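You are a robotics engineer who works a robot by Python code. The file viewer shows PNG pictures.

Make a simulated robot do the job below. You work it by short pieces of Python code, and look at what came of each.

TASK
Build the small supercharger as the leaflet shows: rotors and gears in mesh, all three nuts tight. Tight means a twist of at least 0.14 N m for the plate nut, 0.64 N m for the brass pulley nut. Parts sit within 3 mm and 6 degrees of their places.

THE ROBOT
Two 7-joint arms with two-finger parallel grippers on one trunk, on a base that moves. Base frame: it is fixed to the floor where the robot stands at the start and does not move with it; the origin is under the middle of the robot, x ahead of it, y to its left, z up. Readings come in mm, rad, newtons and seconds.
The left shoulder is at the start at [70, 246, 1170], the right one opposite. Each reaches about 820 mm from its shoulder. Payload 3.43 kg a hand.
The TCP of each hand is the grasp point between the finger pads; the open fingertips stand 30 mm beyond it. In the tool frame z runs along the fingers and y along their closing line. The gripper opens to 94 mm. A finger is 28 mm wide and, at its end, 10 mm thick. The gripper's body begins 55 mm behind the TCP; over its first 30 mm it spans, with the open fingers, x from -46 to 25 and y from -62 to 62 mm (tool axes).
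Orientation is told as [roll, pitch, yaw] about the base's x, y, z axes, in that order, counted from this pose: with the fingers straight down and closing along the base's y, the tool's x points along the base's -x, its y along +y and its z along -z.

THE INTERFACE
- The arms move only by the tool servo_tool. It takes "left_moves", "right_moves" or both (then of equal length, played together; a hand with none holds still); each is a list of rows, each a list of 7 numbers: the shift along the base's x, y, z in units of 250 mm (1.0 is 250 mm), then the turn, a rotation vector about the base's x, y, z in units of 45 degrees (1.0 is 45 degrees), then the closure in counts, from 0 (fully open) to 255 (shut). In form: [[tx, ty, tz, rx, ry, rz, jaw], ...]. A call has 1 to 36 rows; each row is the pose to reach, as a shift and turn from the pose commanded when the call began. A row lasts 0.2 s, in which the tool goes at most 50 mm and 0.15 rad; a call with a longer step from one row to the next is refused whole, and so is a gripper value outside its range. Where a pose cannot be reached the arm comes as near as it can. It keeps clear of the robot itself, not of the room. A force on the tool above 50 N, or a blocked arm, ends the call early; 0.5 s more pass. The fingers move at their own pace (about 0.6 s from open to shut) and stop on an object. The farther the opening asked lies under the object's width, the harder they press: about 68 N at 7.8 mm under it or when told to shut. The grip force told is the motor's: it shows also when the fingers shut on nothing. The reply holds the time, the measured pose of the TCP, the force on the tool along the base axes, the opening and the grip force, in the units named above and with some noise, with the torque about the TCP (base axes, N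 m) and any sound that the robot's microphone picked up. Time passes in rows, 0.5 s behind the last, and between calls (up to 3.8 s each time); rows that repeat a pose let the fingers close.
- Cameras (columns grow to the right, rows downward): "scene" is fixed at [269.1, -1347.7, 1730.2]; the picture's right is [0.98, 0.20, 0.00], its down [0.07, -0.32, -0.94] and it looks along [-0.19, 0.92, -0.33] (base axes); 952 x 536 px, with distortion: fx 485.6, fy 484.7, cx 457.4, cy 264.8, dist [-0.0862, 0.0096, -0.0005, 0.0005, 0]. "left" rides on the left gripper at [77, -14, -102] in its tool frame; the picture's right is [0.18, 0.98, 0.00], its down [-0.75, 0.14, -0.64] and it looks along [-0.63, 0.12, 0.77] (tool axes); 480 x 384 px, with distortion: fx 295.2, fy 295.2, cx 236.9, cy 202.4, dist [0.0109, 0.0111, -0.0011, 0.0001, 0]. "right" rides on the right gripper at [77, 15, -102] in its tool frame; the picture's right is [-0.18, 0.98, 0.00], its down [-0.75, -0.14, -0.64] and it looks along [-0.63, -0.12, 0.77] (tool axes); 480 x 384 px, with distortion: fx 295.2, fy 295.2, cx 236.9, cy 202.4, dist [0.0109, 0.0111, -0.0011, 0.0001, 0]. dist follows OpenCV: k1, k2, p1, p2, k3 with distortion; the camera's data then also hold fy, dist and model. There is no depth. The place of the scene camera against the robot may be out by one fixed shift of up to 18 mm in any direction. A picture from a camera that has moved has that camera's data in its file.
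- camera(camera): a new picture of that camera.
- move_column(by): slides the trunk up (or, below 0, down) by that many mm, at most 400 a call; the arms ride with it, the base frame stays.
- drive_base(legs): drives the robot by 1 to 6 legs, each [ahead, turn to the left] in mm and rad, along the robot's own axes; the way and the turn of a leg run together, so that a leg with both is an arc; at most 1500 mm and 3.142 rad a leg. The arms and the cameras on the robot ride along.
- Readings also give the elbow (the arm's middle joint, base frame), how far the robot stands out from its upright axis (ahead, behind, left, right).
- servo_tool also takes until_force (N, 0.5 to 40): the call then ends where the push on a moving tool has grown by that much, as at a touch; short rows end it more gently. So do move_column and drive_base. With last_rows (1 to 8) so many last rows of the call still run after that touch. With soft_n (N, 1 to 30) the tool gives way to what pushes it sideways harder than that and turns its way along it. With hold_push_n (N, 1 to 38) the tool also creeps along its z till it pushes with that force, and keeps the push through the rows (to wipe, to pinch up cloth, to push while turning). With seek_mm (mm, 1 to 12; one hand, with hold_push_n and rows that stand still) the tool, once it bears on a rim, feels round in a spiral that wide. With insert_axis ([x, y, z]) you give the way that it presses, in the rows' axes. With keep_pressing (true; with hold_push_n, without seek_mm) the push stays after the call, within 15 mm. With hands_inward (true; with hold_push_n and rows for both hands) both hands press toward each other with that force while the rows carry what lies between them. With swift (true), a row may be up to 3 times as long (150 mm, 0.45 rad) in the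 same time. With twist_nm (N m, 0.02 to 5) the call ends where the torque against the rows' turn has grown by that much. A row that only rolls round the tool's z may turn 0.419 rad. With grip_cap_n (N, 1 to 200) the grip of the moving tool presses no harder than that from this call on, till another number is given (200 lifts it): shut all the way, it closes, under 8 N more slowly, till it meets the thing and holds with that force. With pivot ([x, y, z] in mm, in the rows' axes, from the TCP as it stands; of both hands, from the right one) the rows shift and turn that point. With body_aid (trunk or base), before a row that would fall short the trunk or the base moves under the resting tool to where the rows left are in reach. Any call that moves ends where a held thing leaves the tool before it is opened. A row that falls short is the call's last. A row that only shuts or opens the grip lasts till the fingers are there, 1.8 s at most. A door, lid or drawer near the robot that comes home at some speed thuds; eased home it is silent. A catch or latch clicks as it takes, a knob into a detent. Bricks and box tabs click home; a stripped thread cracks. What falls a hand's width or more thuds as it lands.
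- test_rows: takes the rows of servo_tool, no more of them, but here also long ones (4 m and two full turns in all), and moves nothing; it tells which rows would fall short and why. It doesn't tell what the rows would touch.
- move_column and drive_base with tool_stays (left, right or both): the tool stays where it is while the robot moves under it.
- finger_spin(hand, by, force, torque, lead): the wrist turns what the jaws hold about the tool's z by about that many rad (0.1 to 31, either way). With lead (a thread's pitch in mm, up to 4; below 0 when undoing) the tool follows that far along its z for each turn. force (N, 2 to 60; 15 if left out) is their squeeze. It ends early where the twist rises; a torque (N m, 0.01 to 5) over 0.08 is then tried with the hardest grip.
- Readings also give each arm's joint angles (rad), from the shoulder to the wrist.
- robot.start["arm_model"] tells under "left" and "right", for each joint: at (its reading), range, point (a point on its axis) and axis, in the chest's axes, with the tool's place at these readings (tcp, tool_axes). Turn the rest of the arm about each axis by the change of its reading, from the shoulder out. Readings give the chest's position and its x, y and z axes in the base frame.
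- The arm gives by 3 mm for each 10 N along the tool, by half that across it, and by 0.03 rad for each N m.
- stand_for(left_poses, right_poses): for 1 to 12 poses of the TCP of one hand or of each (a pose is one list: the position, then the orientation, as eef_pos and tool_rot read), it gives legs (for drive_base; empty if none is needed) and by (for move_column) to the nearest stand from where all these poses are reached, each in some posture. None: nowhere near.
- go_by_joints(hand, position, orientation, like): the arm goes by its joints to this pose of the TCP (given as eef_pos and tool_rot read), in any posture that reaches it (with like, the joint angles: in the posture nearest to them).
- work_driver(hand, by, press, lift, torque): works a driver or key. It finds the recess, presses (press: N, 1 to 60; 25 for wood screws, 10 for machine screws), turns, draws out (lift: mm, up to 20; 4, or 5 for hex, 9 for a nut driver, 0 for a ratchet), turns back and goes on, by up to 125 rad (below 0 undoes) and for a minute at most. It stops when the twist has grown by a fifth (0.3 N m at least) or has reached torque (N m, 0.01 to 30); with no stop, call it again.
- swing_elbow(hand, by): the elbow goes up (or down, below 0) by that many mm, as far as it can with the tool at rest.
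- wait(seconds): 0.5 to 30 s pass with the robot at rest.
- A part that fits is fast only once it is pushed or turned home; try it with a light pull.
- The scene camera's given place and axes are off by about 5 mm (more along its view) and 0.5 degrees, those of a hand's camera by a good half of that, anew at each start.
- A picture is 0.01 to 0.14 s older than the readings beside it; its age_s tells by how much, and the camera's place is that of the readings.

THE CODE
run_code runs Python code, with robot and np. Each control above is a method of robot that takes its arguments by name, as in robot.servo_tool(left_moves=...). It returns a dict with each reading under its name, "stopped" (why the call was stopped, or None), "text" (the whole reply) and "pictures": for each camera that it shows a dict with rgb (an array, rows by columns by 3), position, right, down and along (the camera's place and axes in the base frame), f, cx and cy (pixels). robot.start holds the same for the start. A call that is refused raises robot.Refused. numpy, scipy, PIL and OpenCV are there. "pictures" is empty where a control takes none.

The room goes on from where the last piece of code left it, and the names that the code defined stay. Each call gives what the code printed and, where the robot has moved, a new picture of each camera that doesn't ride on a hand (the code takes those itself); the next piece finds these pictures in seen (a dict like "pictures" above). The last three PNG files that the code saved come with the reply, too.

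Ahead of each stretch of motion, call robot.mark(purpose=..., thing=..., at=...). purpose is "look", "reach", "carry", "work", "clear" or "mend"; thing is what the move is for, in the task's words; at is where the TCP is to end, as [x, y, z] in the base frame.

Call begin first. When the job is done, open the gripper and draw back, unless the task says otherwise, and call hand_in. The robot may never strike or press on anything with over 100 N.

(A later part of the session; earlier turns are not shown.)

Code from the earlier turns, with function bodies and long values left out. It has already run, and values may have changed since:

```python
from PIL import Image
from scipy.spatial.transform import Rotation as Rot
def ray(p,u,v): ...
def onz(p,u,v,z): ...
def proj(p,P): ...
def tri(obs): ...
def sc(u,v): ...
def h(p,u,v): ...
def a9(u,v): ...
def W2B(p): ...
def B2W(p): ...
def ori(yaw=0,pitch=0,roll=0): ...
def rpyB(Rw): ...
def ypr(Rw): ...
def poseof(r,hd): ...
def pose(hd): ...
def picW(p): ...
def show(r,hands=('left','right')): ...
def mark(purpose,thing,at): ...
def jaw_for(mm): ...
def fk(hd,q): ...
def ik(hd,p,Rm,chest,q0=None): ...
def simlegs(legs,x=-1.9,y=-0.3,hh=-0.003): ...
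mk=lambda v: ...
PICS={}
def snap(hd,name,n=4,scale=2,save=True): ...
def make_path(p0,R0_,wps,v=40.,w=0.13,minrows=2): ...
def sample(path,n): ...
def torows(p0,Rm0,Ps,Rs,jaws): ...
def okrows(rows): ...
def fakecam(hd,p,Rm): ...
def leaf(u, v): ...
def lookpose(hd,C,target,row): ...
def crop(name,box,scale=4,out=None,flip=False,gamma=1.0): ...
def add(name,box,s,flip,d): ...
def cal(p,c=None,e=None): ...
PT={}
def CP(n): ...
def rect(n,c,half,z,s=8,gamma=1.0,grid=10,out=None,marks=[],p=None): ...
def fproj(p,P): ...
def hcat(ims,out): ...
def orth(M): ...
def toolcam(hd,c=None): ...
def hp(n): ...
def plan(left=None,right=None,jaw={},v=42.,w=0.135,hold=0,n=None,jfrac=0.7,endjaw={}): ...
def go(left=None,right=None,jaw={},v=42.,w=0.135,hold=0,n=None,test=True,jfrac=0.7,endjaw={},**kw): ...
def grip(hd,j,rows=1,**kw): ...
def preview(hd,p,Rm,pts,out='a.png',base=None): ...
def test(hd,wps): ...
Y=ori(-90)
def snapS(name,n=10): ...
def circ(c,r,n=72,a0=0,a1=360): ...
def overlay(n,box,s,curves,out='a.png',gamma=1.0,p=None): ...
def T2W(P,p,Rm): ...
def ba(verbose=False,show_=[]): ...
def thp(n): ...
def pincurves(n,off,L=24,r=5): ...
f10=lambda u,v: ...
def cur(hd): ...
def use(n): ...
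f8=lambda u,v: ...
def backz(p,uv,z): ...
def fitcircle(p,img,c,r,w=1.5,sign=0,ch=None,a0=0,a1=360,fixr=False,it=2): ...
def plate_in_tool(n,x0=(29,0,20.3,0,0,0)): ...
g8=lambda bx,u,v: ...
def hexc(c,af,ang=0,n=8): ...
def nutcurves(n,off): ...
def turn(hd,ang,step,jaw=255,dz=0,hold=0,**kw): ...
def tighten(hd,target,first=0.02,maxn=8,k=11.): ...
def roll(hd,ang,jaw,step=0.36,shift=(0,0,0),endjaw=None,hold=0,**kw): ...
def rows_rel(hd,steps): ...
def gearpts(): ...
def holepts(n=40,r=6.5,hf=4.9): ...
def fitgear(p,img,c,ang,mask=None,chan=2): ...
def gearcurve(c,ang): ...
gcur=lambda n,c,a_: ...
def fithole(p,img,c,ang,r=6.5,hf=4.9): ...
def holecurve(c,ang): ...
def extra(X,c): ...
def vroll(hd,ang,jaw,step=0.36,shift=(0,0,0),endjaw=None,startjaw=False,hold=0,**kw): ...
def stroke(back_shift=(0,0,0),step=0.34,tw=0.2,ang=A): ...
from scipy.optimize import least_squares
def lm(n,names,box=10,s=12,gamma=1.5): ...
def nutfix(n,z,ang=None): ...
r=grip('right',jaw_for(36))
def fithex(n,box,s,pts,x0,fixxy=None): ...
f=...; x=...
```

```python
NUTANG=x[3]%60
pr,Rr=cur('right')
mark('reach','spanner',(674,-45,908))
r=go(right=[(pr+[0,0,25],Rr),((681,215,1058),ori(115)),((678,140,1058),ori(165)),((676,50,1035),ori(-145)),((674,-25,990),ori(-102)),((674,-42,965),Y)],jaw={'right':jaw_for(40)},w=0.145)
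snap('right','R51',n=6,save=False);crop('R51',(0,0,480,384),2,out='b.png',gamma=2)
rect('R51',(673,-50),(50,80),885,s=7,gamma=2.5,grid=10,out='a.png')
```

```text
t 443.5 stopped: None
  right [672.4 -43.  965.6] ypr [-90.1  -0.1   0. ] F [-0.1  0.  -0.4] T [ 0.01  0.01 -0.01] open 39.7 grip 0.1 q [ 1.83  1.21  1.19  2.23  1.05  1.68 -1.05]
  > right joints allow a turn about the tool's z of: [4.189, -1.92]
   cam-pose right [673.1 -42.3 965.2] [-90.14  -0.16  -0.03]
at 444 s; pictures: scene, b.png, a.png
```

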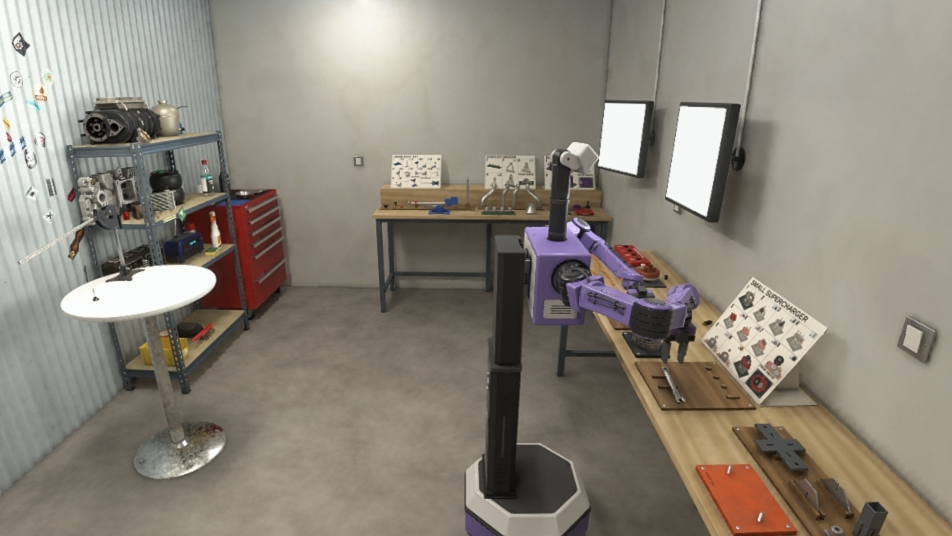

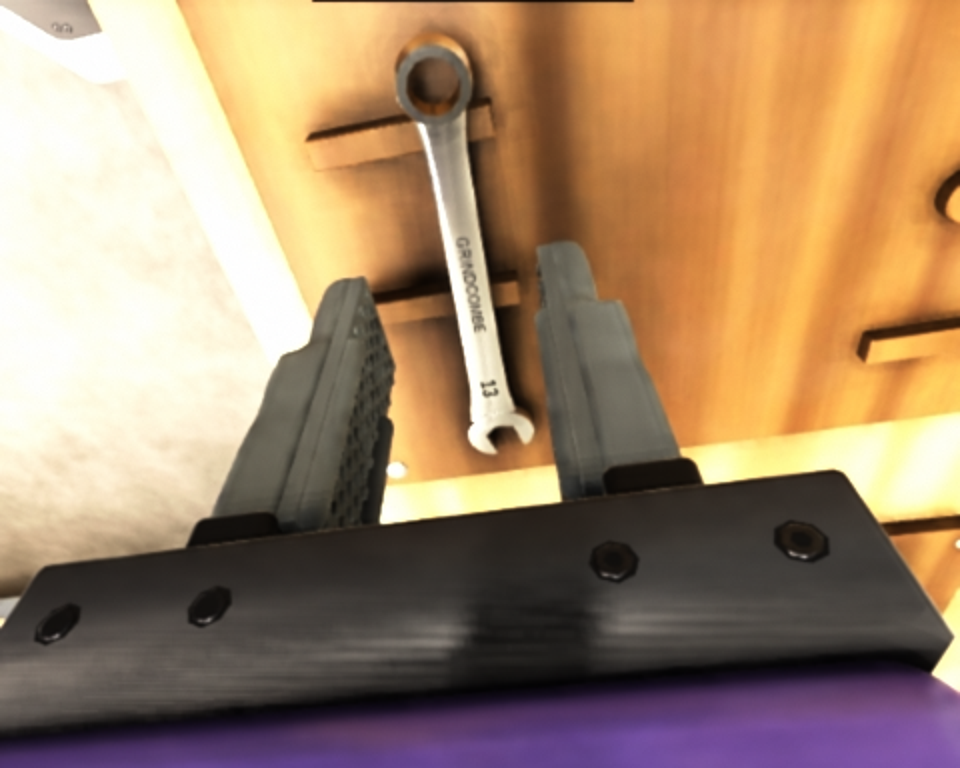

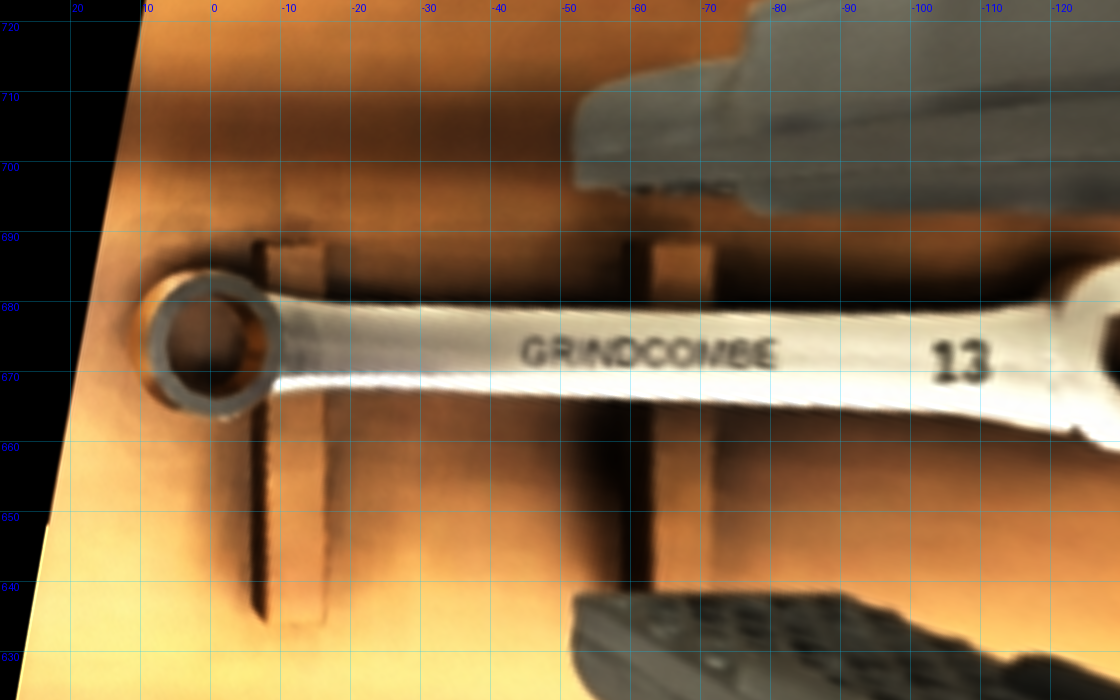

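```python
add('R51',(0,0),2,False,dict(rbNR=(397,470)));ba(False,[])
print(thp('R51')[0].round(2),ypr(thp('R51')[1]).round(2))
for n in ('R32','R35','R36','R51'): print(n,CP(n)['position'].round())
for z,o in ((872,'a.png'),(880,'b.png')):
    ims=[rect(n,(672,-95),(30,60),z,s=5,gamma=3,grid=10) for n in ('R51','R35','R36','R32')]
    W_=Image.new('RGB',(ims[0].width*2,ims[0].height*2))
    for i,im in enumerate(ims): W_.paste(im,((i//2)*im.width,(i%2)*im.height))
    W_.save(o)
crop('R51',(187,8,247,78),14,out='c.png',gamma=1.6)
```

```text
misfit L5 {'flR': [1.1, -0.2]}
misfit L27 {'ring': [0.1, 1.0]}
misfit R9 {'shaft2': [-1.1, 0.1]}
misfit L44 {'studN': [-0.9, 1.3]}
misfit R45 {'shaft2': [-1.1, -0.2]}
misfit R47 {'shaft2': [-0.4, -1.1], 'studN': [0.3, 1.1]}
misfit R50 {'lbNR': [-1.5, 0.0]}
[673.53 -41.41 964.79] [-90.19  -0.22  -0.05]
R32 [683. -10. 994.]
R35 [ 770.  -35. 1043.]
R36 [771. -35. 991.]
R51 [ 691.   34. 1065.]
at 444 s; pictures: a.png, b.png, c.png
```

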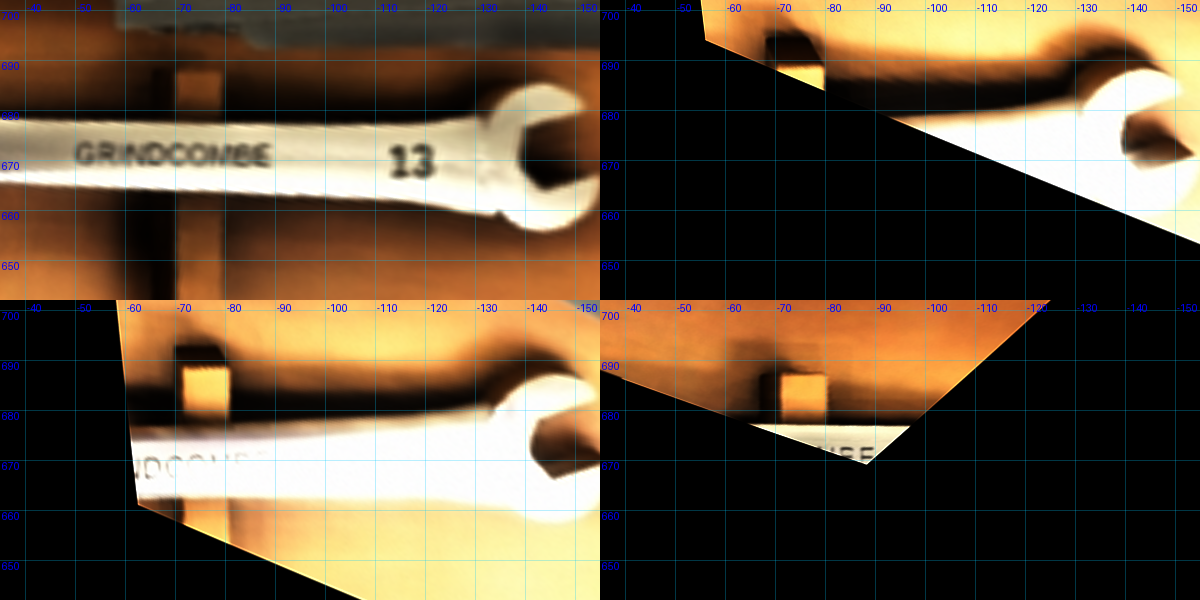

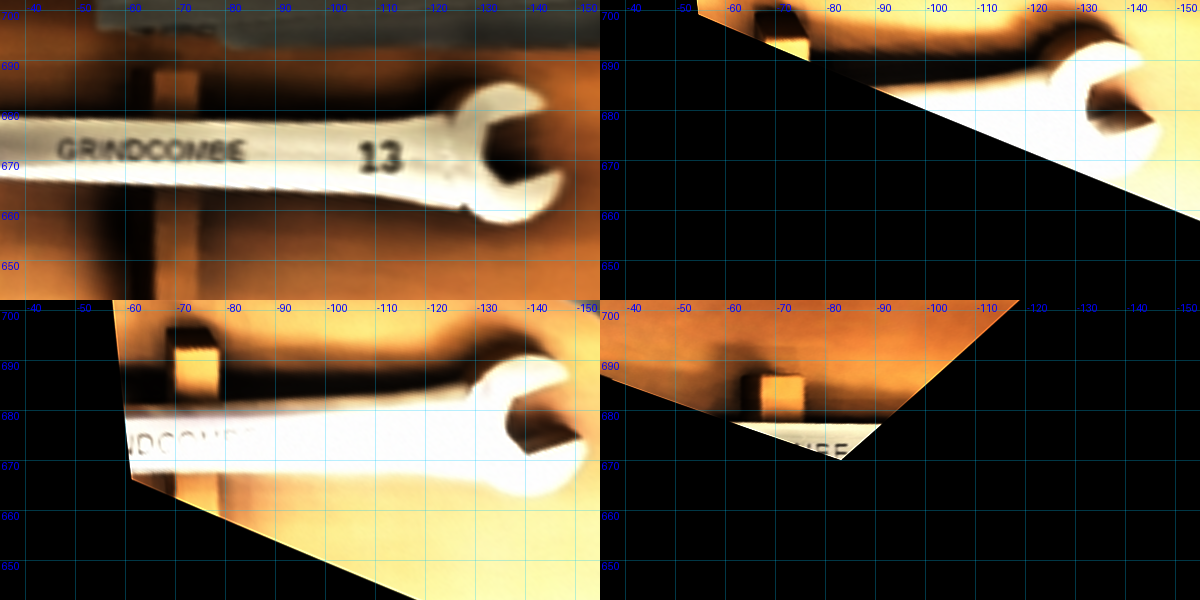

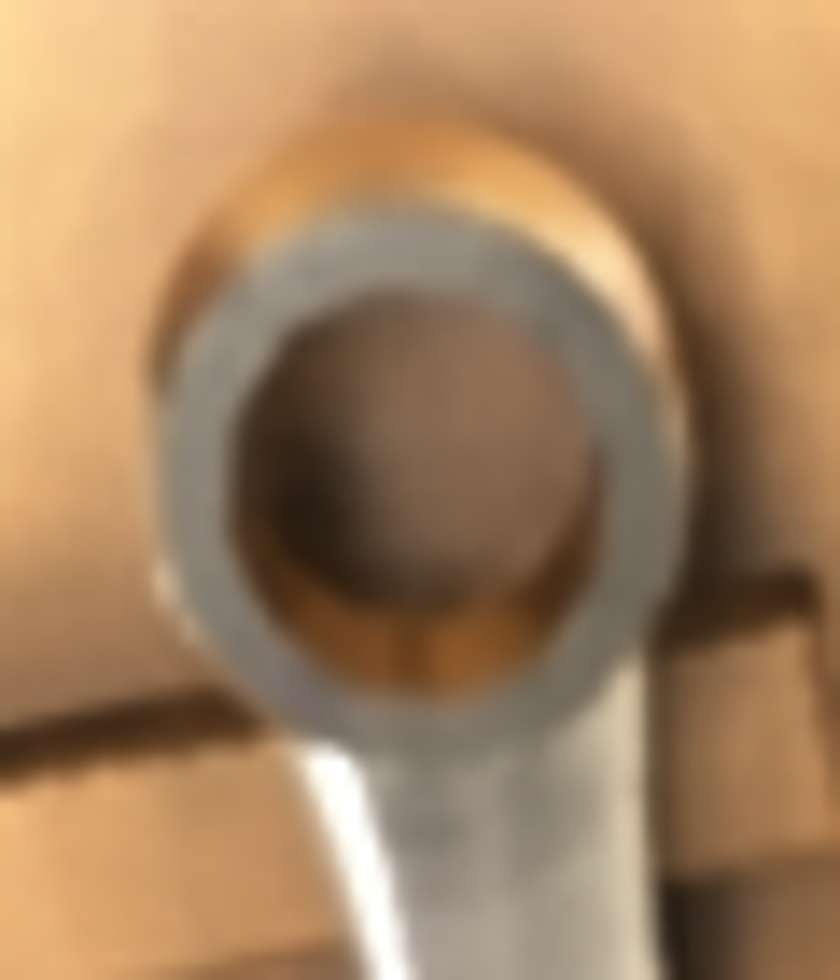

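```python
def onplane(n,uv,z):
    p=CP(n);s_=least_squares(lambda x:fproj(p,np.array([[x[0],x[1],z]]))[0]-uv,[680,0]);return np.r_[s_.x,z]
rt=onplane('R51',np.array([187+420.5/14-.5,8+490.5/14-.5]),887.3);print('ring top',rt)
oe=onplane('R51',np.array([502/2,433/2]),866.5);print('open end',oe)
RS=ori(-91.5,-7);print(RS.round(3))
ringC=rt+4.5*RS[:,2];G=ringC-50*RS[:,0];SP=G-24*RS[:,2];print(ringC,G,SP)
print('tips',[T2W([sx,0,30],SP,RS).round(1) for sx in(-14,14)])
use('R51')
mark('reach','spanner',SP)
r=go(right=[(SP-28*RS[:,2],RS),(SP,RS)],jaw={'right':jaw_for(26)},v=14,endjaw={'right':255})
snap('right','R52',n=8,save=False);crop('R52',(0,0,480,384),2,out='b.png',gamma=2)
crop('R52',(172,8,252,98),11,out='a.png',gamma=1.6)
```

```text
ring top [673.876  -0.085 887.3  ]
open end [ 670.805 -148.87   866.5  ]
[[ 0.026  1.     0.003]
 [ 0.992 -0.026  0.122]
 [ 0.122  0.    -0.993]]
[673.891   0.463 882.834] [672.592 -49.147 876.74 ] [672.515 -52.071 900.561]
tips [array([672.2, -62.3, 869.1]), array([673. , -34.5, 872.5])]
t 445.8 stopped: None
  right [671.7 -52.2 901.2] ypr [-91.2  -6.5  -0.1] F [-0.1 -0.1  1.1] T [-0.   -0.01 -0.04] open 11.7 grip 67.9 q [ 1.69  1.27  1.13  2.18  1.08  1.41 -1.02]
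  > right joints allow a turn about the tool's z of: [4.014, -1.92]
   cam-pose right [672.3 -52.2 900.9] [-91.28  -6.46  -0.14]
at 446 s; pictures: scene, b.png, a.png
```

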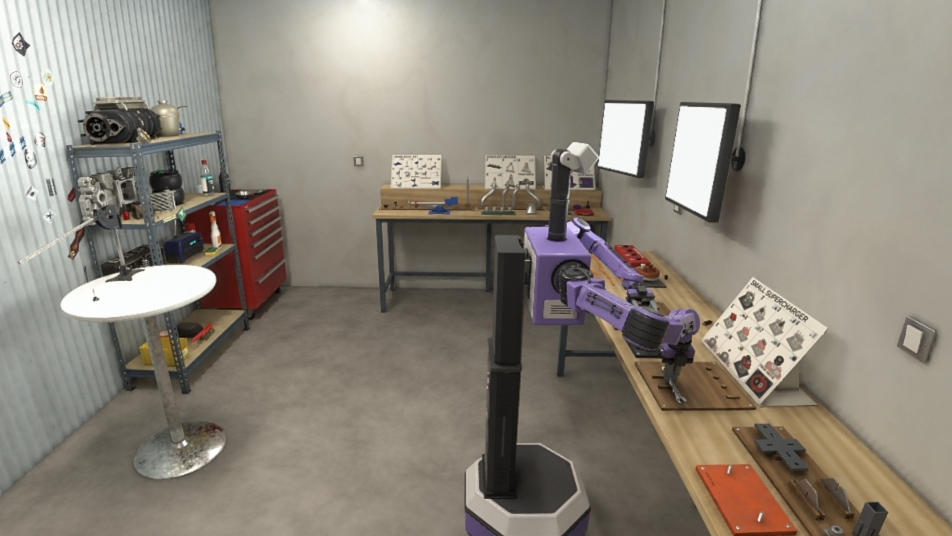

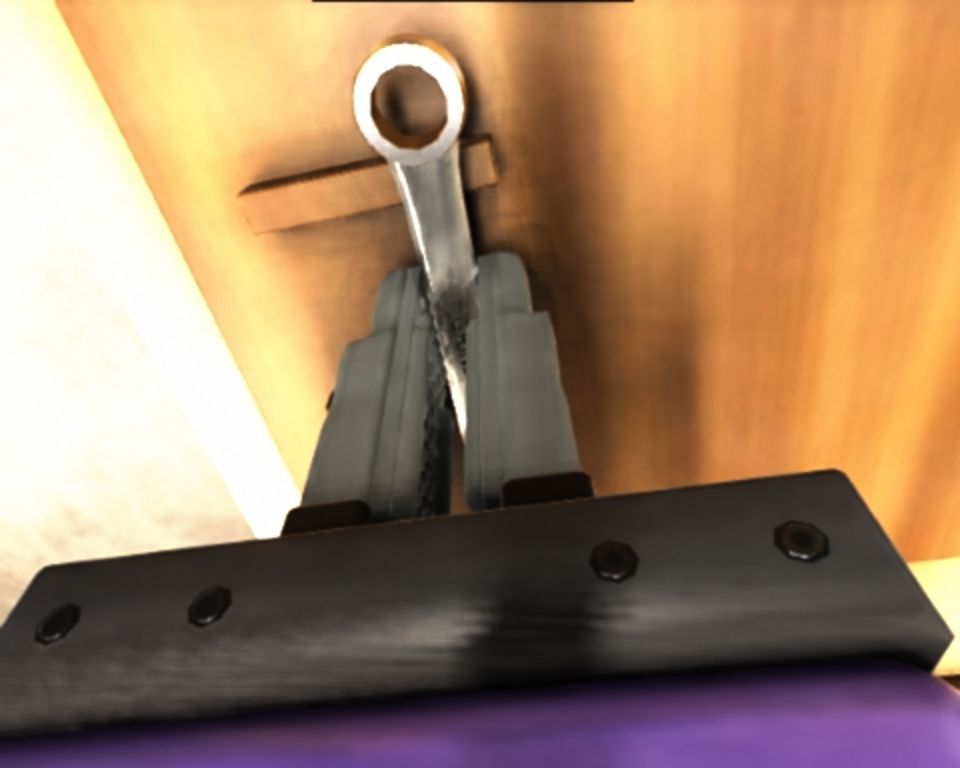

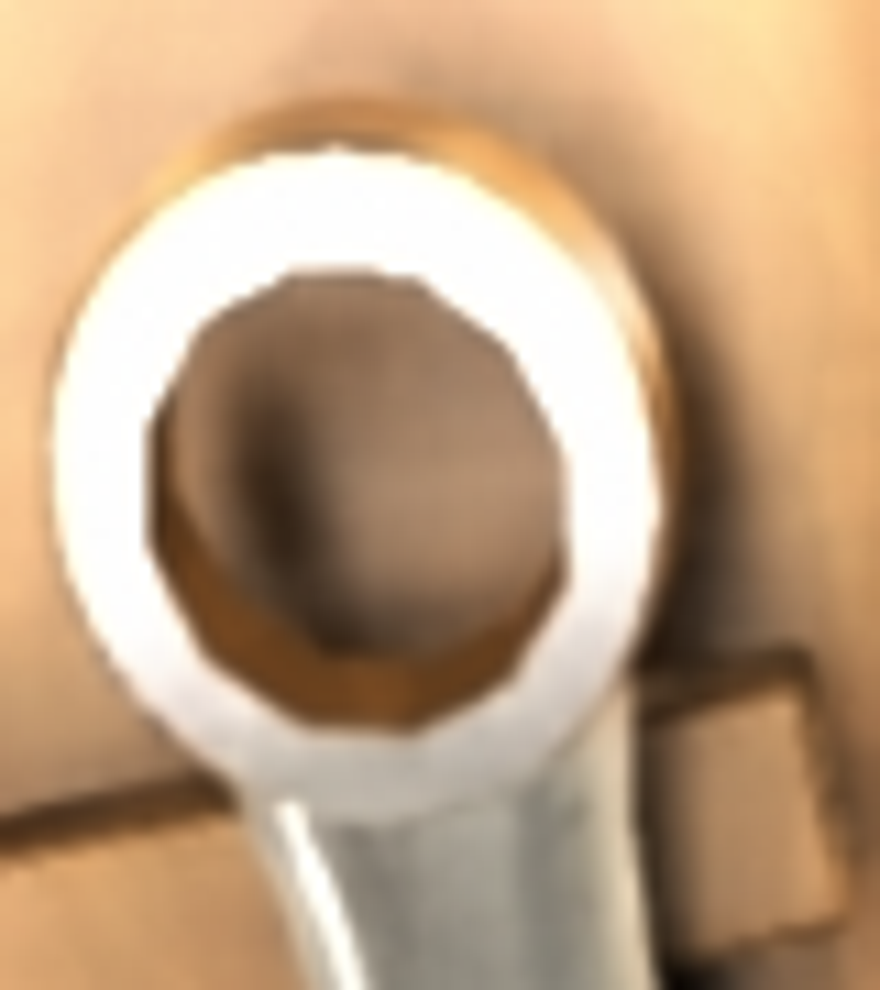

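```python
pts=[(295,270),(420,278),(510,345),(565,460),(568,578),(517,678),(418,738),(300,728),(205,660),(147,540),(147,425),(203,322)]
uv=np.array([(172+(u+.5)/11-.5,8+(v+.5)/11-.5) for u,v in pts])
tc=toolcam('right')
def ringpts(x,R,n=12,ph=0,dz=0,sg=1):
    t=np.radians(ph+sg*360/n*np.arange(n));M=Rot.from_rotvec(np.radians([x[3],x[4],0])).as_matrix()
    return np.stack([R*np.cos(t),R*np.sin(t),np.full(n,dz)],1)@M.T+x[:3]
for z0 in (19.5,):
  for free in (False,True):
    best=None
    for sg in(1,-1):
        def f(x):
            X=np.r_[x[0],x[1],z0,x[4]*free,x[5]*free]
            return np.r_[(fproj(tc,ringpts(X,x[2],12,x[3],sg=sg))-uv).ravel(),x[4:]*0.01]
        s_=least_squares(f,[50,0,7.6,0,0,0])
        if best is None or s_.cost<best.cost: best=s_
    print(z0,free,best.x.round(2),best.cost)
    if not free: RF=best.x.copy()
X=np.r_[RF[0],RF[1],19.5,0,0]
overlay('R52',(172,8,252,98),11,[ringpts(X,RF[2],12,RF[3]),ringpts(X,10.6,48),ringpts(X,10.6,48,dz=8),ringpts(X,RF[2],12,RF[3],dz=8)],out='a.png',gamma=1.6,p=dict(tc,f32=PICS['R52']['f32'],rgb=PICS['R52']['rgb']))
# depth of the ring from the two views
p1,p2=CP('R51'),CP('R52')
print(tri([(p1,187+420.5/14-.5,8+490.5/14-.5),(p2,*fproj(tc,X[None,:3])[0])]), T2W(X[:3],*thp('R52')))
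```

```text
19.5 False [49.78  0.33  7.29 -0.73  0.    0.  ] 2.6874334850621917
19.5 True [49.78  0.33  7.29 -0.8  -0.35 -0.37] 2.683438543130885
(array([673.499,  -1.07 , 881.833]), [0.15, 0.15]) [674.33   -0.495 886.757]
at 446 s; pictures: a.png
```

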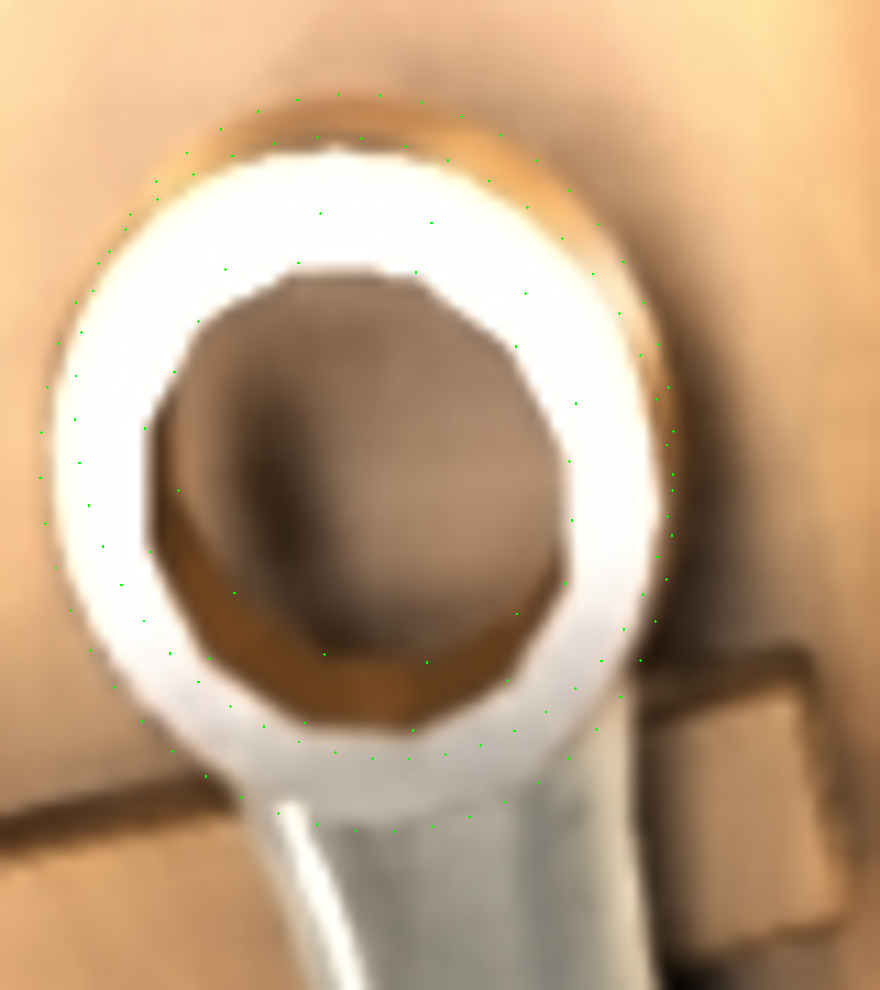

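```python
SP_act=thp('R52')
RING=np.array([49.5,0.2,21.0]);SH=np.array([683.05,239.9])
YAW=NUTANG+60-180.7;RT=ori(YAW);print(YAW)
def tcp_for(Rm,z,ring=None):
    ring=RING if ring is None else ring
    p=np.r_[SH,0]-Rm@ring;p[2]=z;return p
pr,Rr=cur('right');H=tcp_for(RT,1035);print(H)
mark('carry','spanner',H)
r=go(right=[(pr+[0,0,12],Rr),(pr+[1,6,50],Rr),((682,30,1012),ori(-83,-3)),((698,140,1043),ori(-70)),(H,RT)],v=36)
snap('right','R53',n=8,save=False);crop('R53',(0,0,480,384),2,out='b.png',gamma=1.6)
snap('left','L48',n=8,save=False);crop('L48',(160,170,300,270),7,out='c.png',gamma=0.7)
crop('R53',(172,8,252,118),9,out='a.png',gamma=1.3)
```

```text
-65.83898297253813
[ 703.128  194.654 1035.   ]
t 448.5 stopped: None
  right [ 703.2  194.  1035.9] ypr [-65.9  -0.3   0.3] F [ 0.6 -0.1 -0.2] T [ 0.02 -0.01  0.  ] open 11.7 grip 67.9 q [ 1.83  0.39  1.39  1.81  1.26  1.73 -1.13]
  > right joints allow a turn about the tool's z of: [4.887, -1.92]
   cam-pose right [ 703.7  194.3 1035.6] [-65.88  -0.35   0.21]
at 448 s; pictures: scene, b.png, c.png, a.png
```

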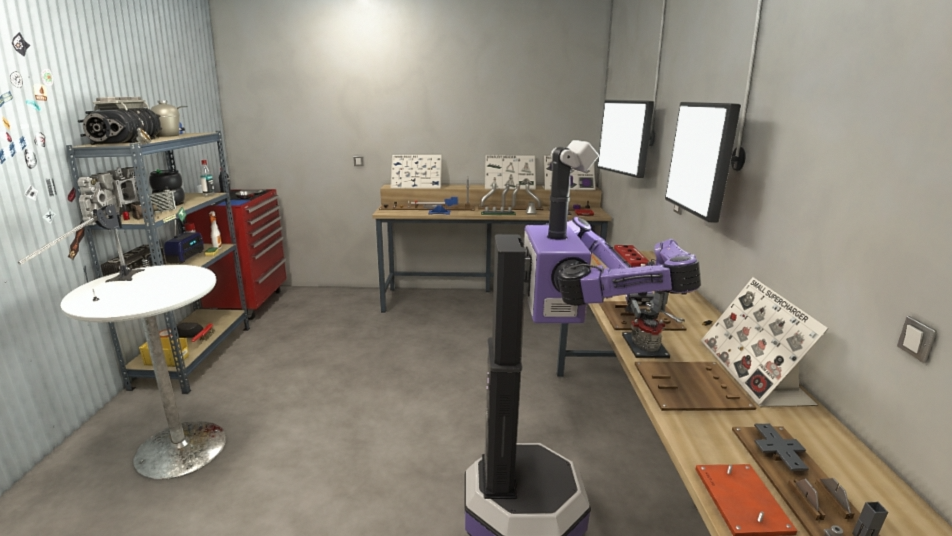

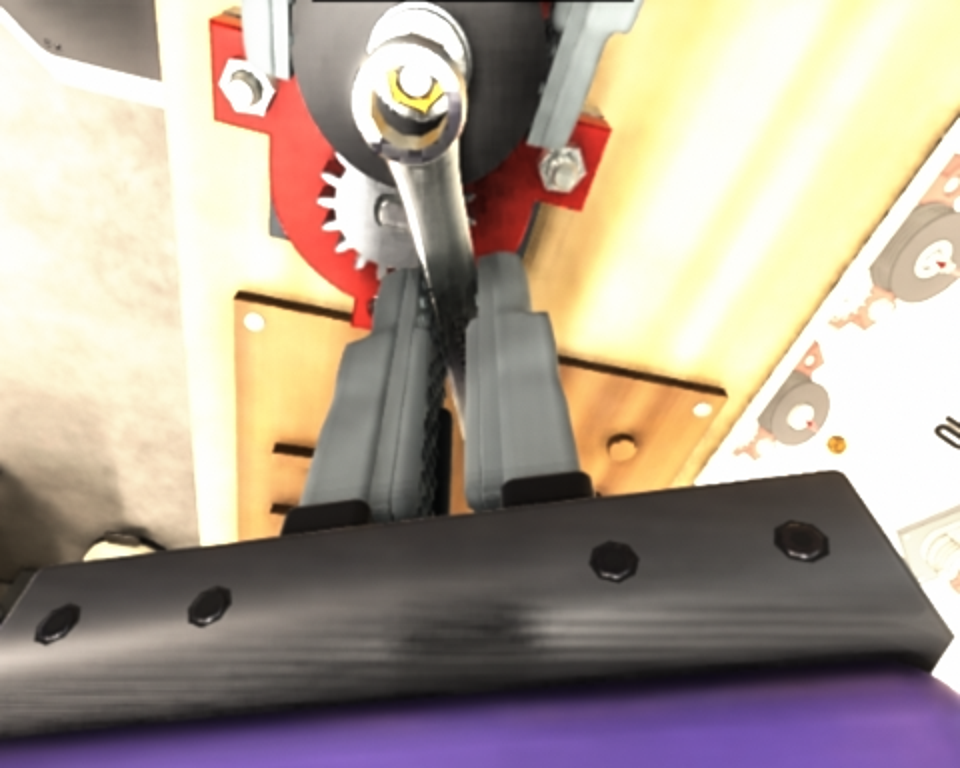

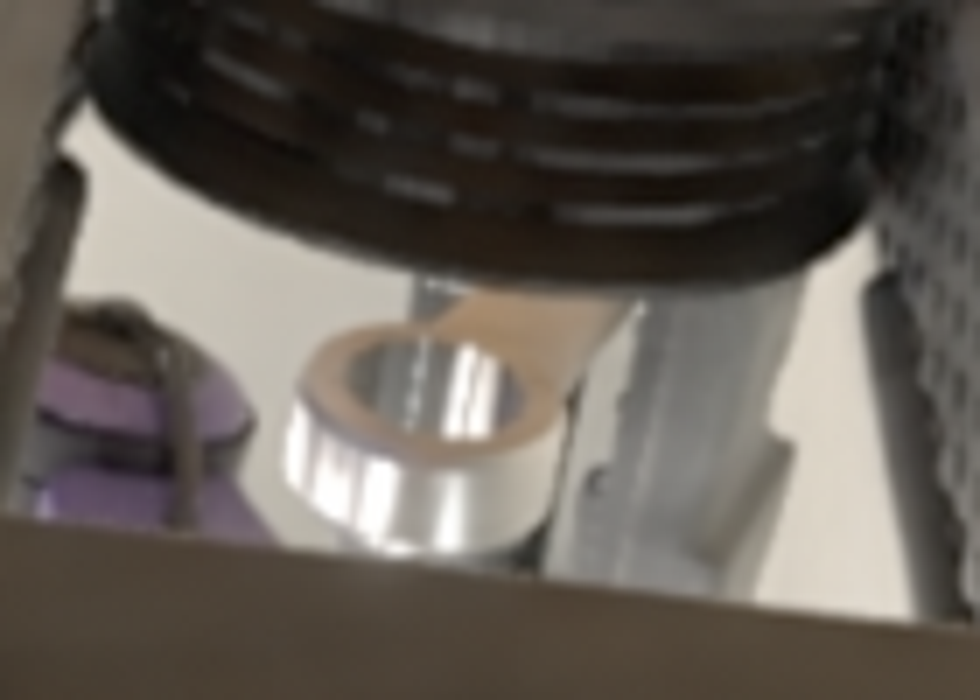

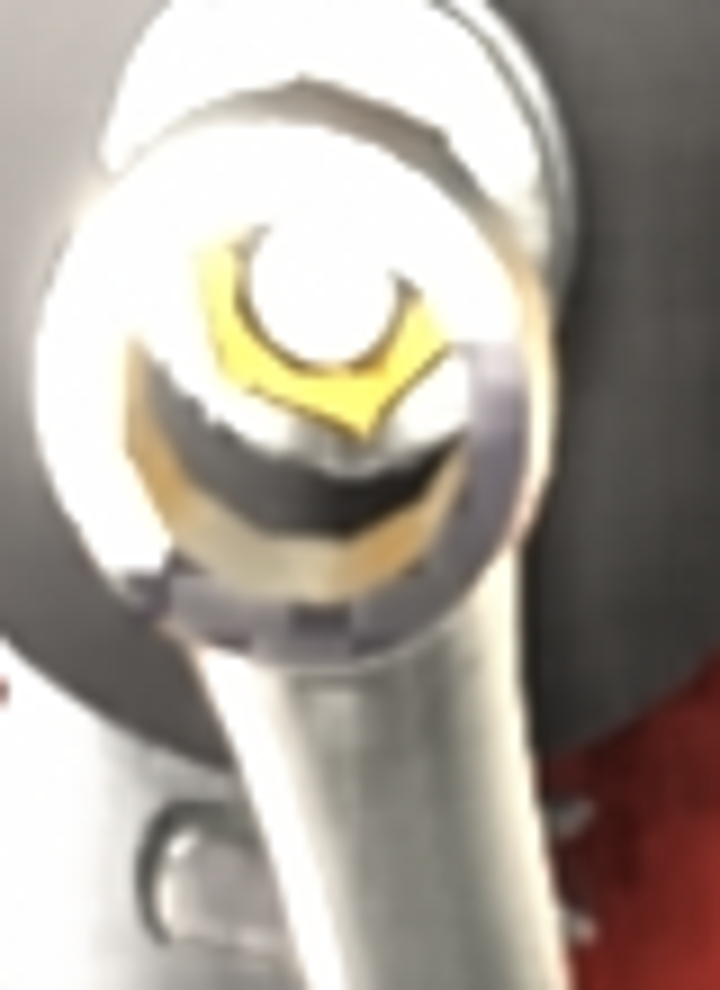

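```python
add('R53',(0,0),2,False,dict(rbNL=(254,322),rbFL=(702,410),studN=(242,91),studF=(562,172)))
add('R53',(172,8),9,False,dict(shaft=(322,287)))
ba(False,['shaft'])
pT,RTm=thp('R53');print(pT.round(2),ypr(RTm).round(2))
uvL=np.array([160+437.5/7-.5,170+390.5/7-.5])
# ring axis from the right camera: ray through the top centre; unknown depth, thickness 8
cam=tc['position'];d=np.array([RF[0],RF[1],19.5])-cam
for zt in (17,19.5,22,24.5):
    top=cam+d*(zt-cam[2])/d[2];bot=top+[0,0,8]
    print(zt,top.round(2),T2W(bot,pT,RTm).round(2),(fproj(CP('L48'),T2W(bot,pT,RTm)[None])[0]-uvL).round(2))
def ringW(zt,pT,RTm,th=8):
    top=cam+d*(zt-cam[2])/d[2];k=(zt-cam[2])/d[2];X=np.r_[top,0,0]
    return [T2W(ringpts(X,7.45*k,12,RF[3],dz=th),pT,RTm),T2W(ringpts(X,10.5*k,36,dz=th),pT,RTm),T2W(ringpts(X,10.5*k,36),pT,RTm),T2W(ringpts(X,7.45*k,12,RF[3]),pT,RTm)]
c=[683.05,239.9]
overlay('L48',(160,170,300,270),7,ringW(19.5,pT,RTm)[:3]+[circ(c+[981.8],29),circ(c+[995.2],3.2,20)],out='c.png',gamma=0.7)
overlay('R53',(172,8,252,118),9,ringW(19.5,pT,RTm)+[hexc(c+[991.5],13,NUTANG),circ(c+[995.2],3.2,20)],out='a.png',gamma=2)
```

```text
misfit L5 {'flR': [1.1, -0.2]}
misfit L27 {'ring': [0.1, 0.9]}
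misfit L29 {'studN': [0.6, -1.1]}
misfit R9 {'shaft2': [-1.0, 0.0]}
misfit L44 {'studN': [-0.8, 1.2]}
misfit R45 {'shaft2': [-1.1, -0.2]}
misfit R47 {'shaft2': [-0.4, -1.1], 'studN': [0.3, 1.1]}
misfit R50 {'lbNR': [-1.4, 0.0]}
misfit R53 {'studF': [0.9, 1.3]}
shaft [683.16 240.03 995.2 ] [0.1 0.1 0.4]
[ 703.69  193.86 1036.02] [-65.91  -0.37   0.11]
17 [50.33  0.68 17.  ] [ 683.74  240.25 1011.35] [-1.62  8.34]
19.5 [49.78  0.33 19.5 ] [ 683.65  239.62 1008.85] [-1.06  3.88]
22 [49.23 -0.01 22.  ] [ 683.56  238.99 1006.34] [-0.5  -0.61]
24.5 [48.67 -0.35 24.5 ] [ 683.47  238.36 1003.84] [ 0.06 -5.12]
at 448 s; pictures: c.png, a.png
```

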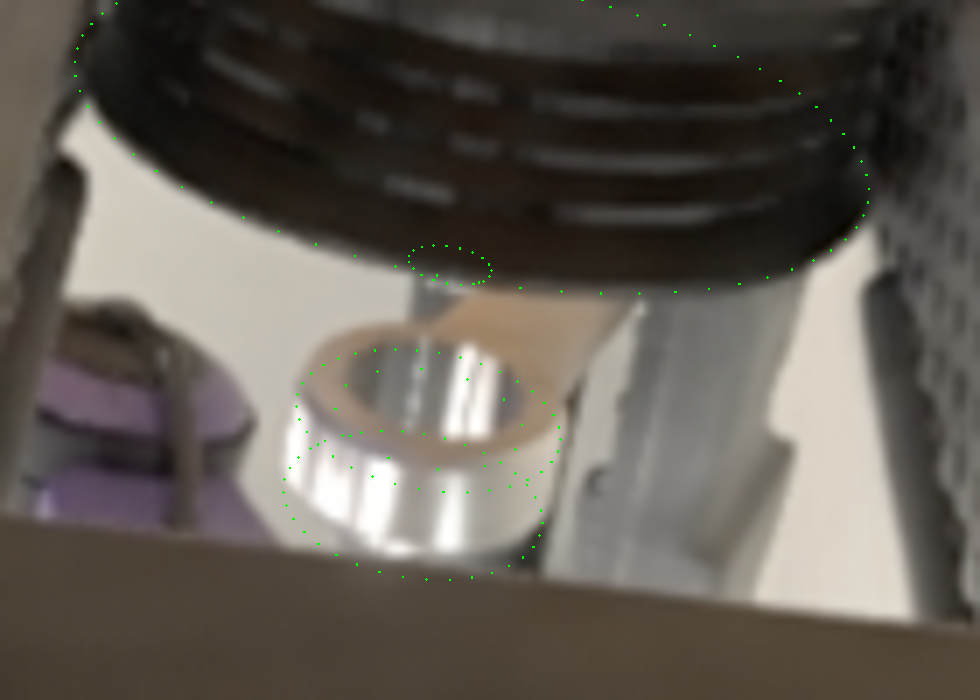

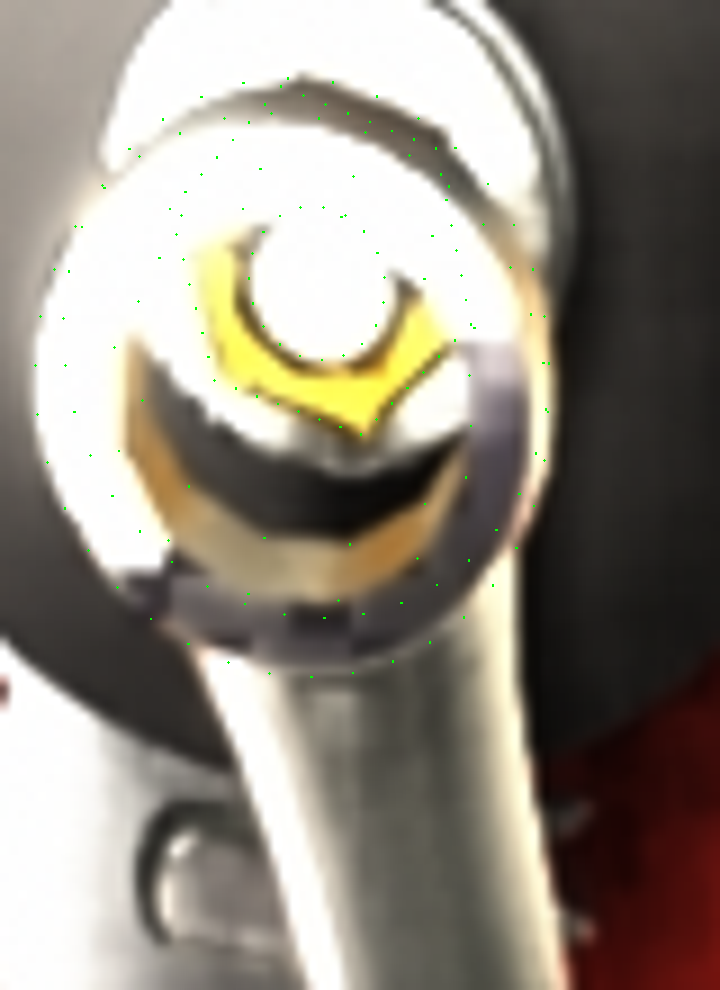

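```python
RING=np.array([49.35,0.08,21.3]);SH=PT['shaft'][:2].copy();use('R53')
H2=tcp_for(RT,1022.5);print(H2)
mark('carry','spanner',tcp_for(RT,1014.5))
r=go(right=[(H2,RT)],v=4,until_force=3)
snap('right','R54',n=8,save=False);crop('R54',(0,0,480,384),2,out='b.png',gamma=1.6)
crop('R54',(172,8,252,98),11,out='a.png',gamma=2)
```

```text
[ 703.287  194.973 1022.5  ]
t 449.8 stopped: None
  right [ 702.3  195.1 1022.5] ypr [-65.8   0.1   0.1] F [-0.6 -0.5 -1.1] T [ 0.03  0.   -0.05] open 11.7 grip 68.3 q [ 1.81  0.38  1.38  1.81  1.24  1.71 -1.11]
  > right joints allow a turn about the tool's z of: [4.887, -1.92]
   cam-pose right [ 702.7  195.5 1022.1] [-65.86   0.09   0.01]
at 450 s; pictures: scene, b.png, a.png
```

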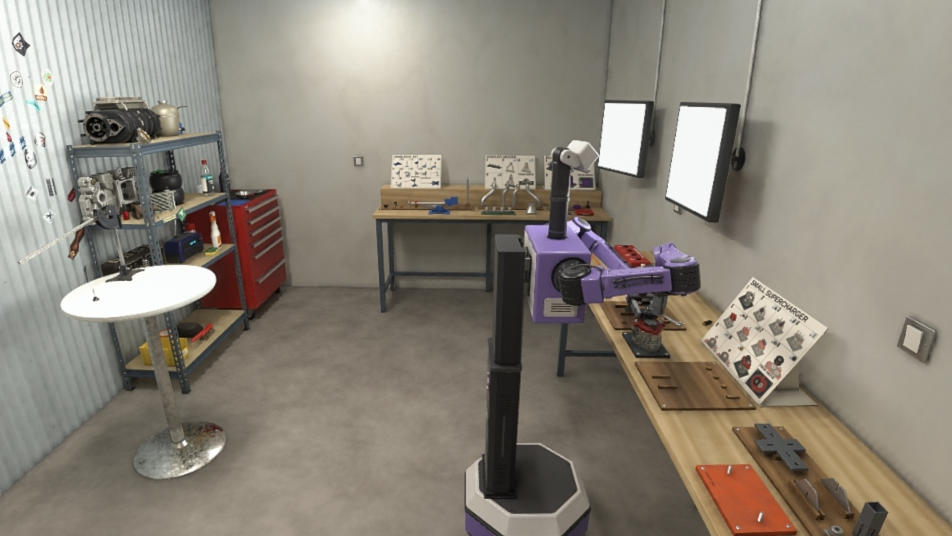

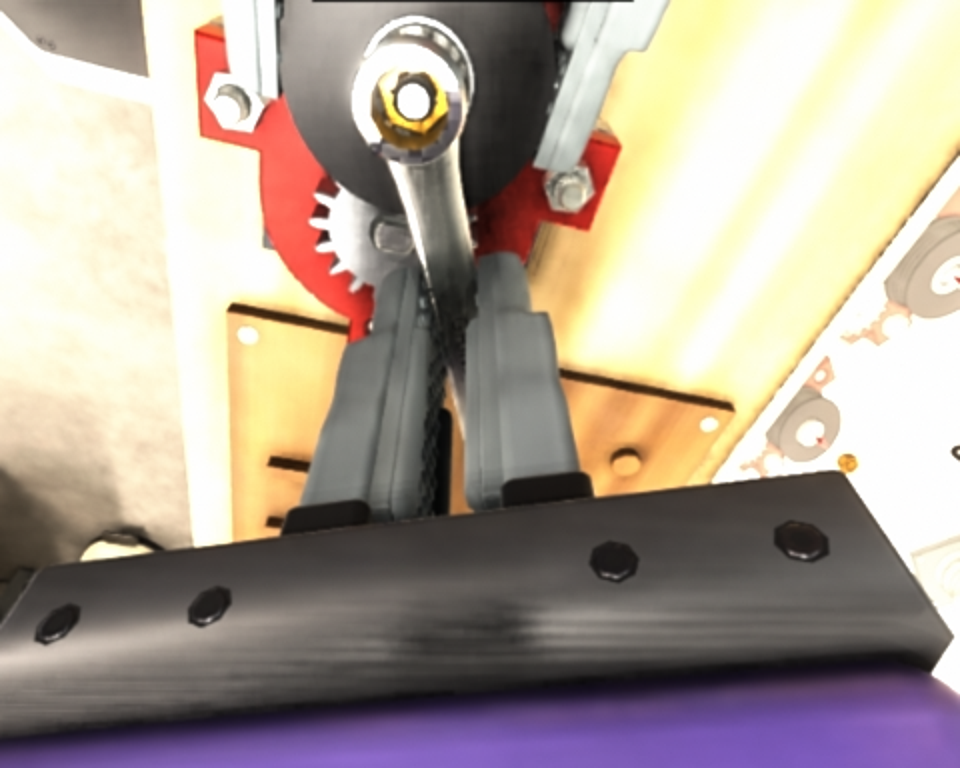

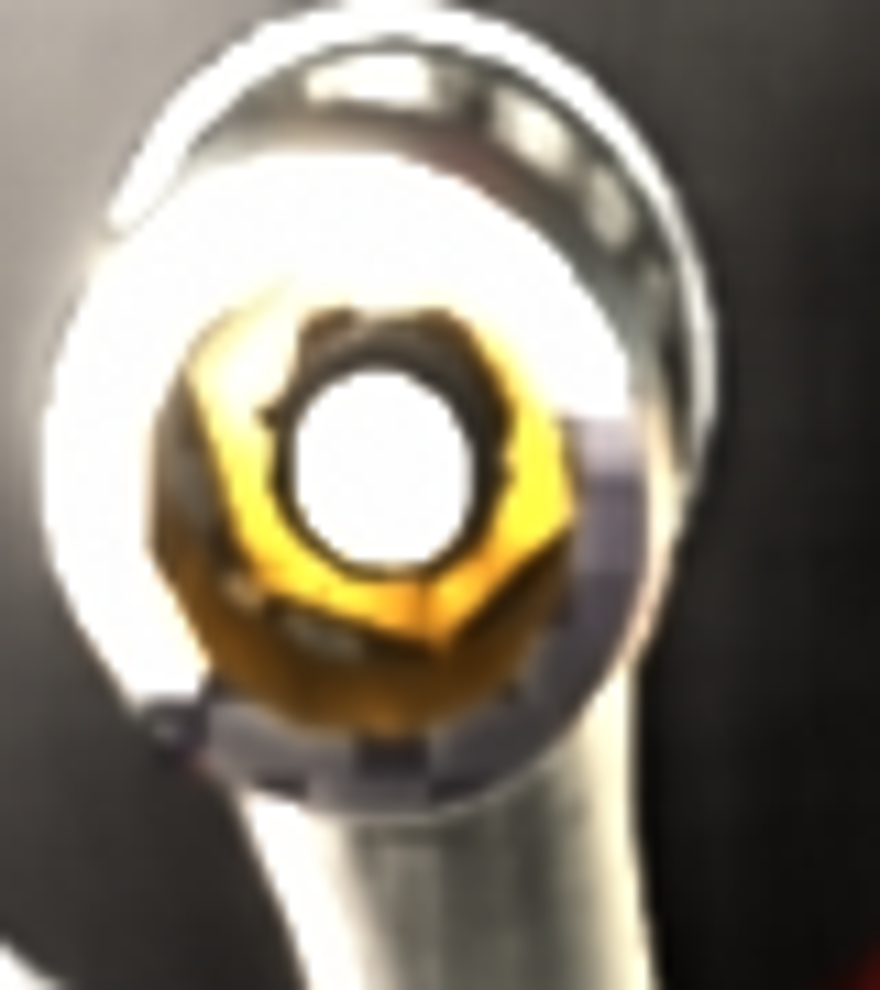

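```python
add('R54',(0,0),2,False,dict(rbNL=(248,335),rbFL=(709,425),studN=(227,106),studF=(570,194)))
add('R54',(172,8),11,False,dict(shaft=(384,469)))
ba(False,['shaft'])
pT,RTm=thp('R54');print(pT.round(2),ypr(RTm).round(2))
print('ring bottom',T2W(RING+[0,0,8],pT,RTm).round(2),'tip seen',onplane('R54',np.array([172+384.5/11-.5,8+469.5/11-.5]),995.2))
c=list(PT['shaft'][:2])
overlay('R54',(172,8,252,98),11,[ringW(21.3,pT,RTm)[i] for i in (0,3)]+[hexc(c+[991.5],13,NUTANG),circ(c+[995.2],3.2,20)],out='a.png',gamma=1.2)
```

```text
misfit L5 {'flR': [1.2, -0.2]}
misfit L27 {'ring': [0.1, 0.9]}
misfit L29 {'studN': [0.6, -1.3]}
misfit R9 {'shaft2': [-1.0, -0.0]}
misfit L44 {'studN': [-0.9, 1.0]}
misfit R45 {'shaft2': [-1.2, -0.3]}
misfit R47 {'shaft2': [-0.4, -1.2], 'studN': [0.3, 1.2]}
misfit R50 {'lbNR': [-1.4, 0.1]}
misfit R53 {'studF': [0.8, 1.3]}
misfit R54 {'studN': [0.0, 1.1]}
shaft [683.21 240.03 995.2 ] [0.1 0.1 0.4]
[ 703.02  194.93 1021.81] [-65.87   0.1   -0.05]
ring bottom [682.92 239.94 992.43] tip seen [683.432 239.971 995.2  ]
at 450 s; pictures: a.png
```

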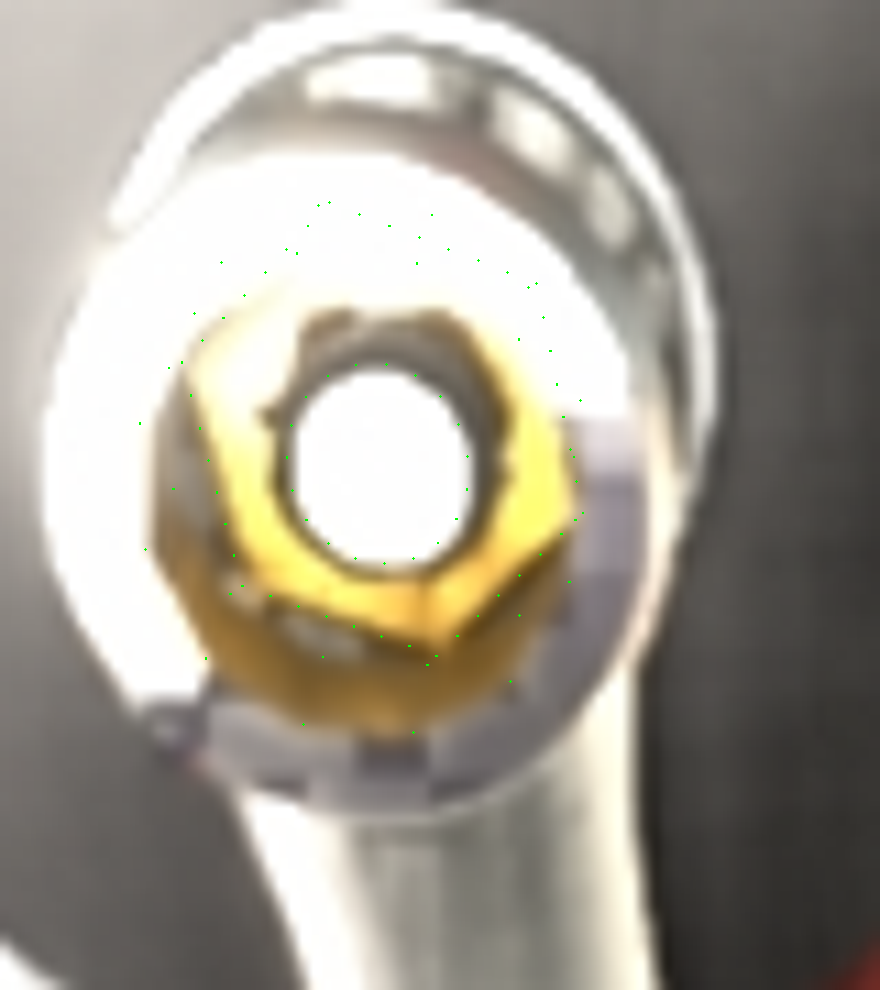

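```python
steps=[((0.45,0.03,-0.3),255)]+[((0.45,0.03,-z),255) for z in (1.2,2.4,3.8,5.2,6.6,8.0,9.0)]
r=robot.servo_tool(right_moves=rows_rel('right',steps),until_force=3);show(r,['right','left'])
snap('right','R55',n=8,save=False);crop('R55',(0,0,480,384),2,out='b.png',gamma=1.6)
crop('R55',(172,8,252,98),11,out='a.png',gamma=2)
```

```text
t 451.4 stopped: stopped in row 6 (right hand): the force on the tool changed by as much as was asked; the commanded pose now lies on the row's line, as far along as the tool got
  right [ 702.9  195.2 1019. ] ypr [-65.8   0.1   0.1] F [-0.6  0.2 -1.6] T [ 0.06 -0.   -0.01] open 11.7 grip 68.0 q [ 1.81  0.38  1.37  1.8   1.24  1.7  -1.11]
  left [683.8 261.2 974.6] ypr [-90.1  75.2  -0.1] F [ 0.1 -2.2  0.3] T [-0.03 -0.01  0.02] open 55.8 grip 67.5 q [ 1.49  1.05  1.14  2.    0.11 -0.66 -1.8 ]
  > right joints allow a turn about the tool's z of: [4.887, -1.92]
  > stopped in row 6 (right hand): the force on the tool changed by as much as was asked; the commanded pose now lies on the row's line, as far along as the tool got
at 451 s; pictures: scene, b.png, a.png
```

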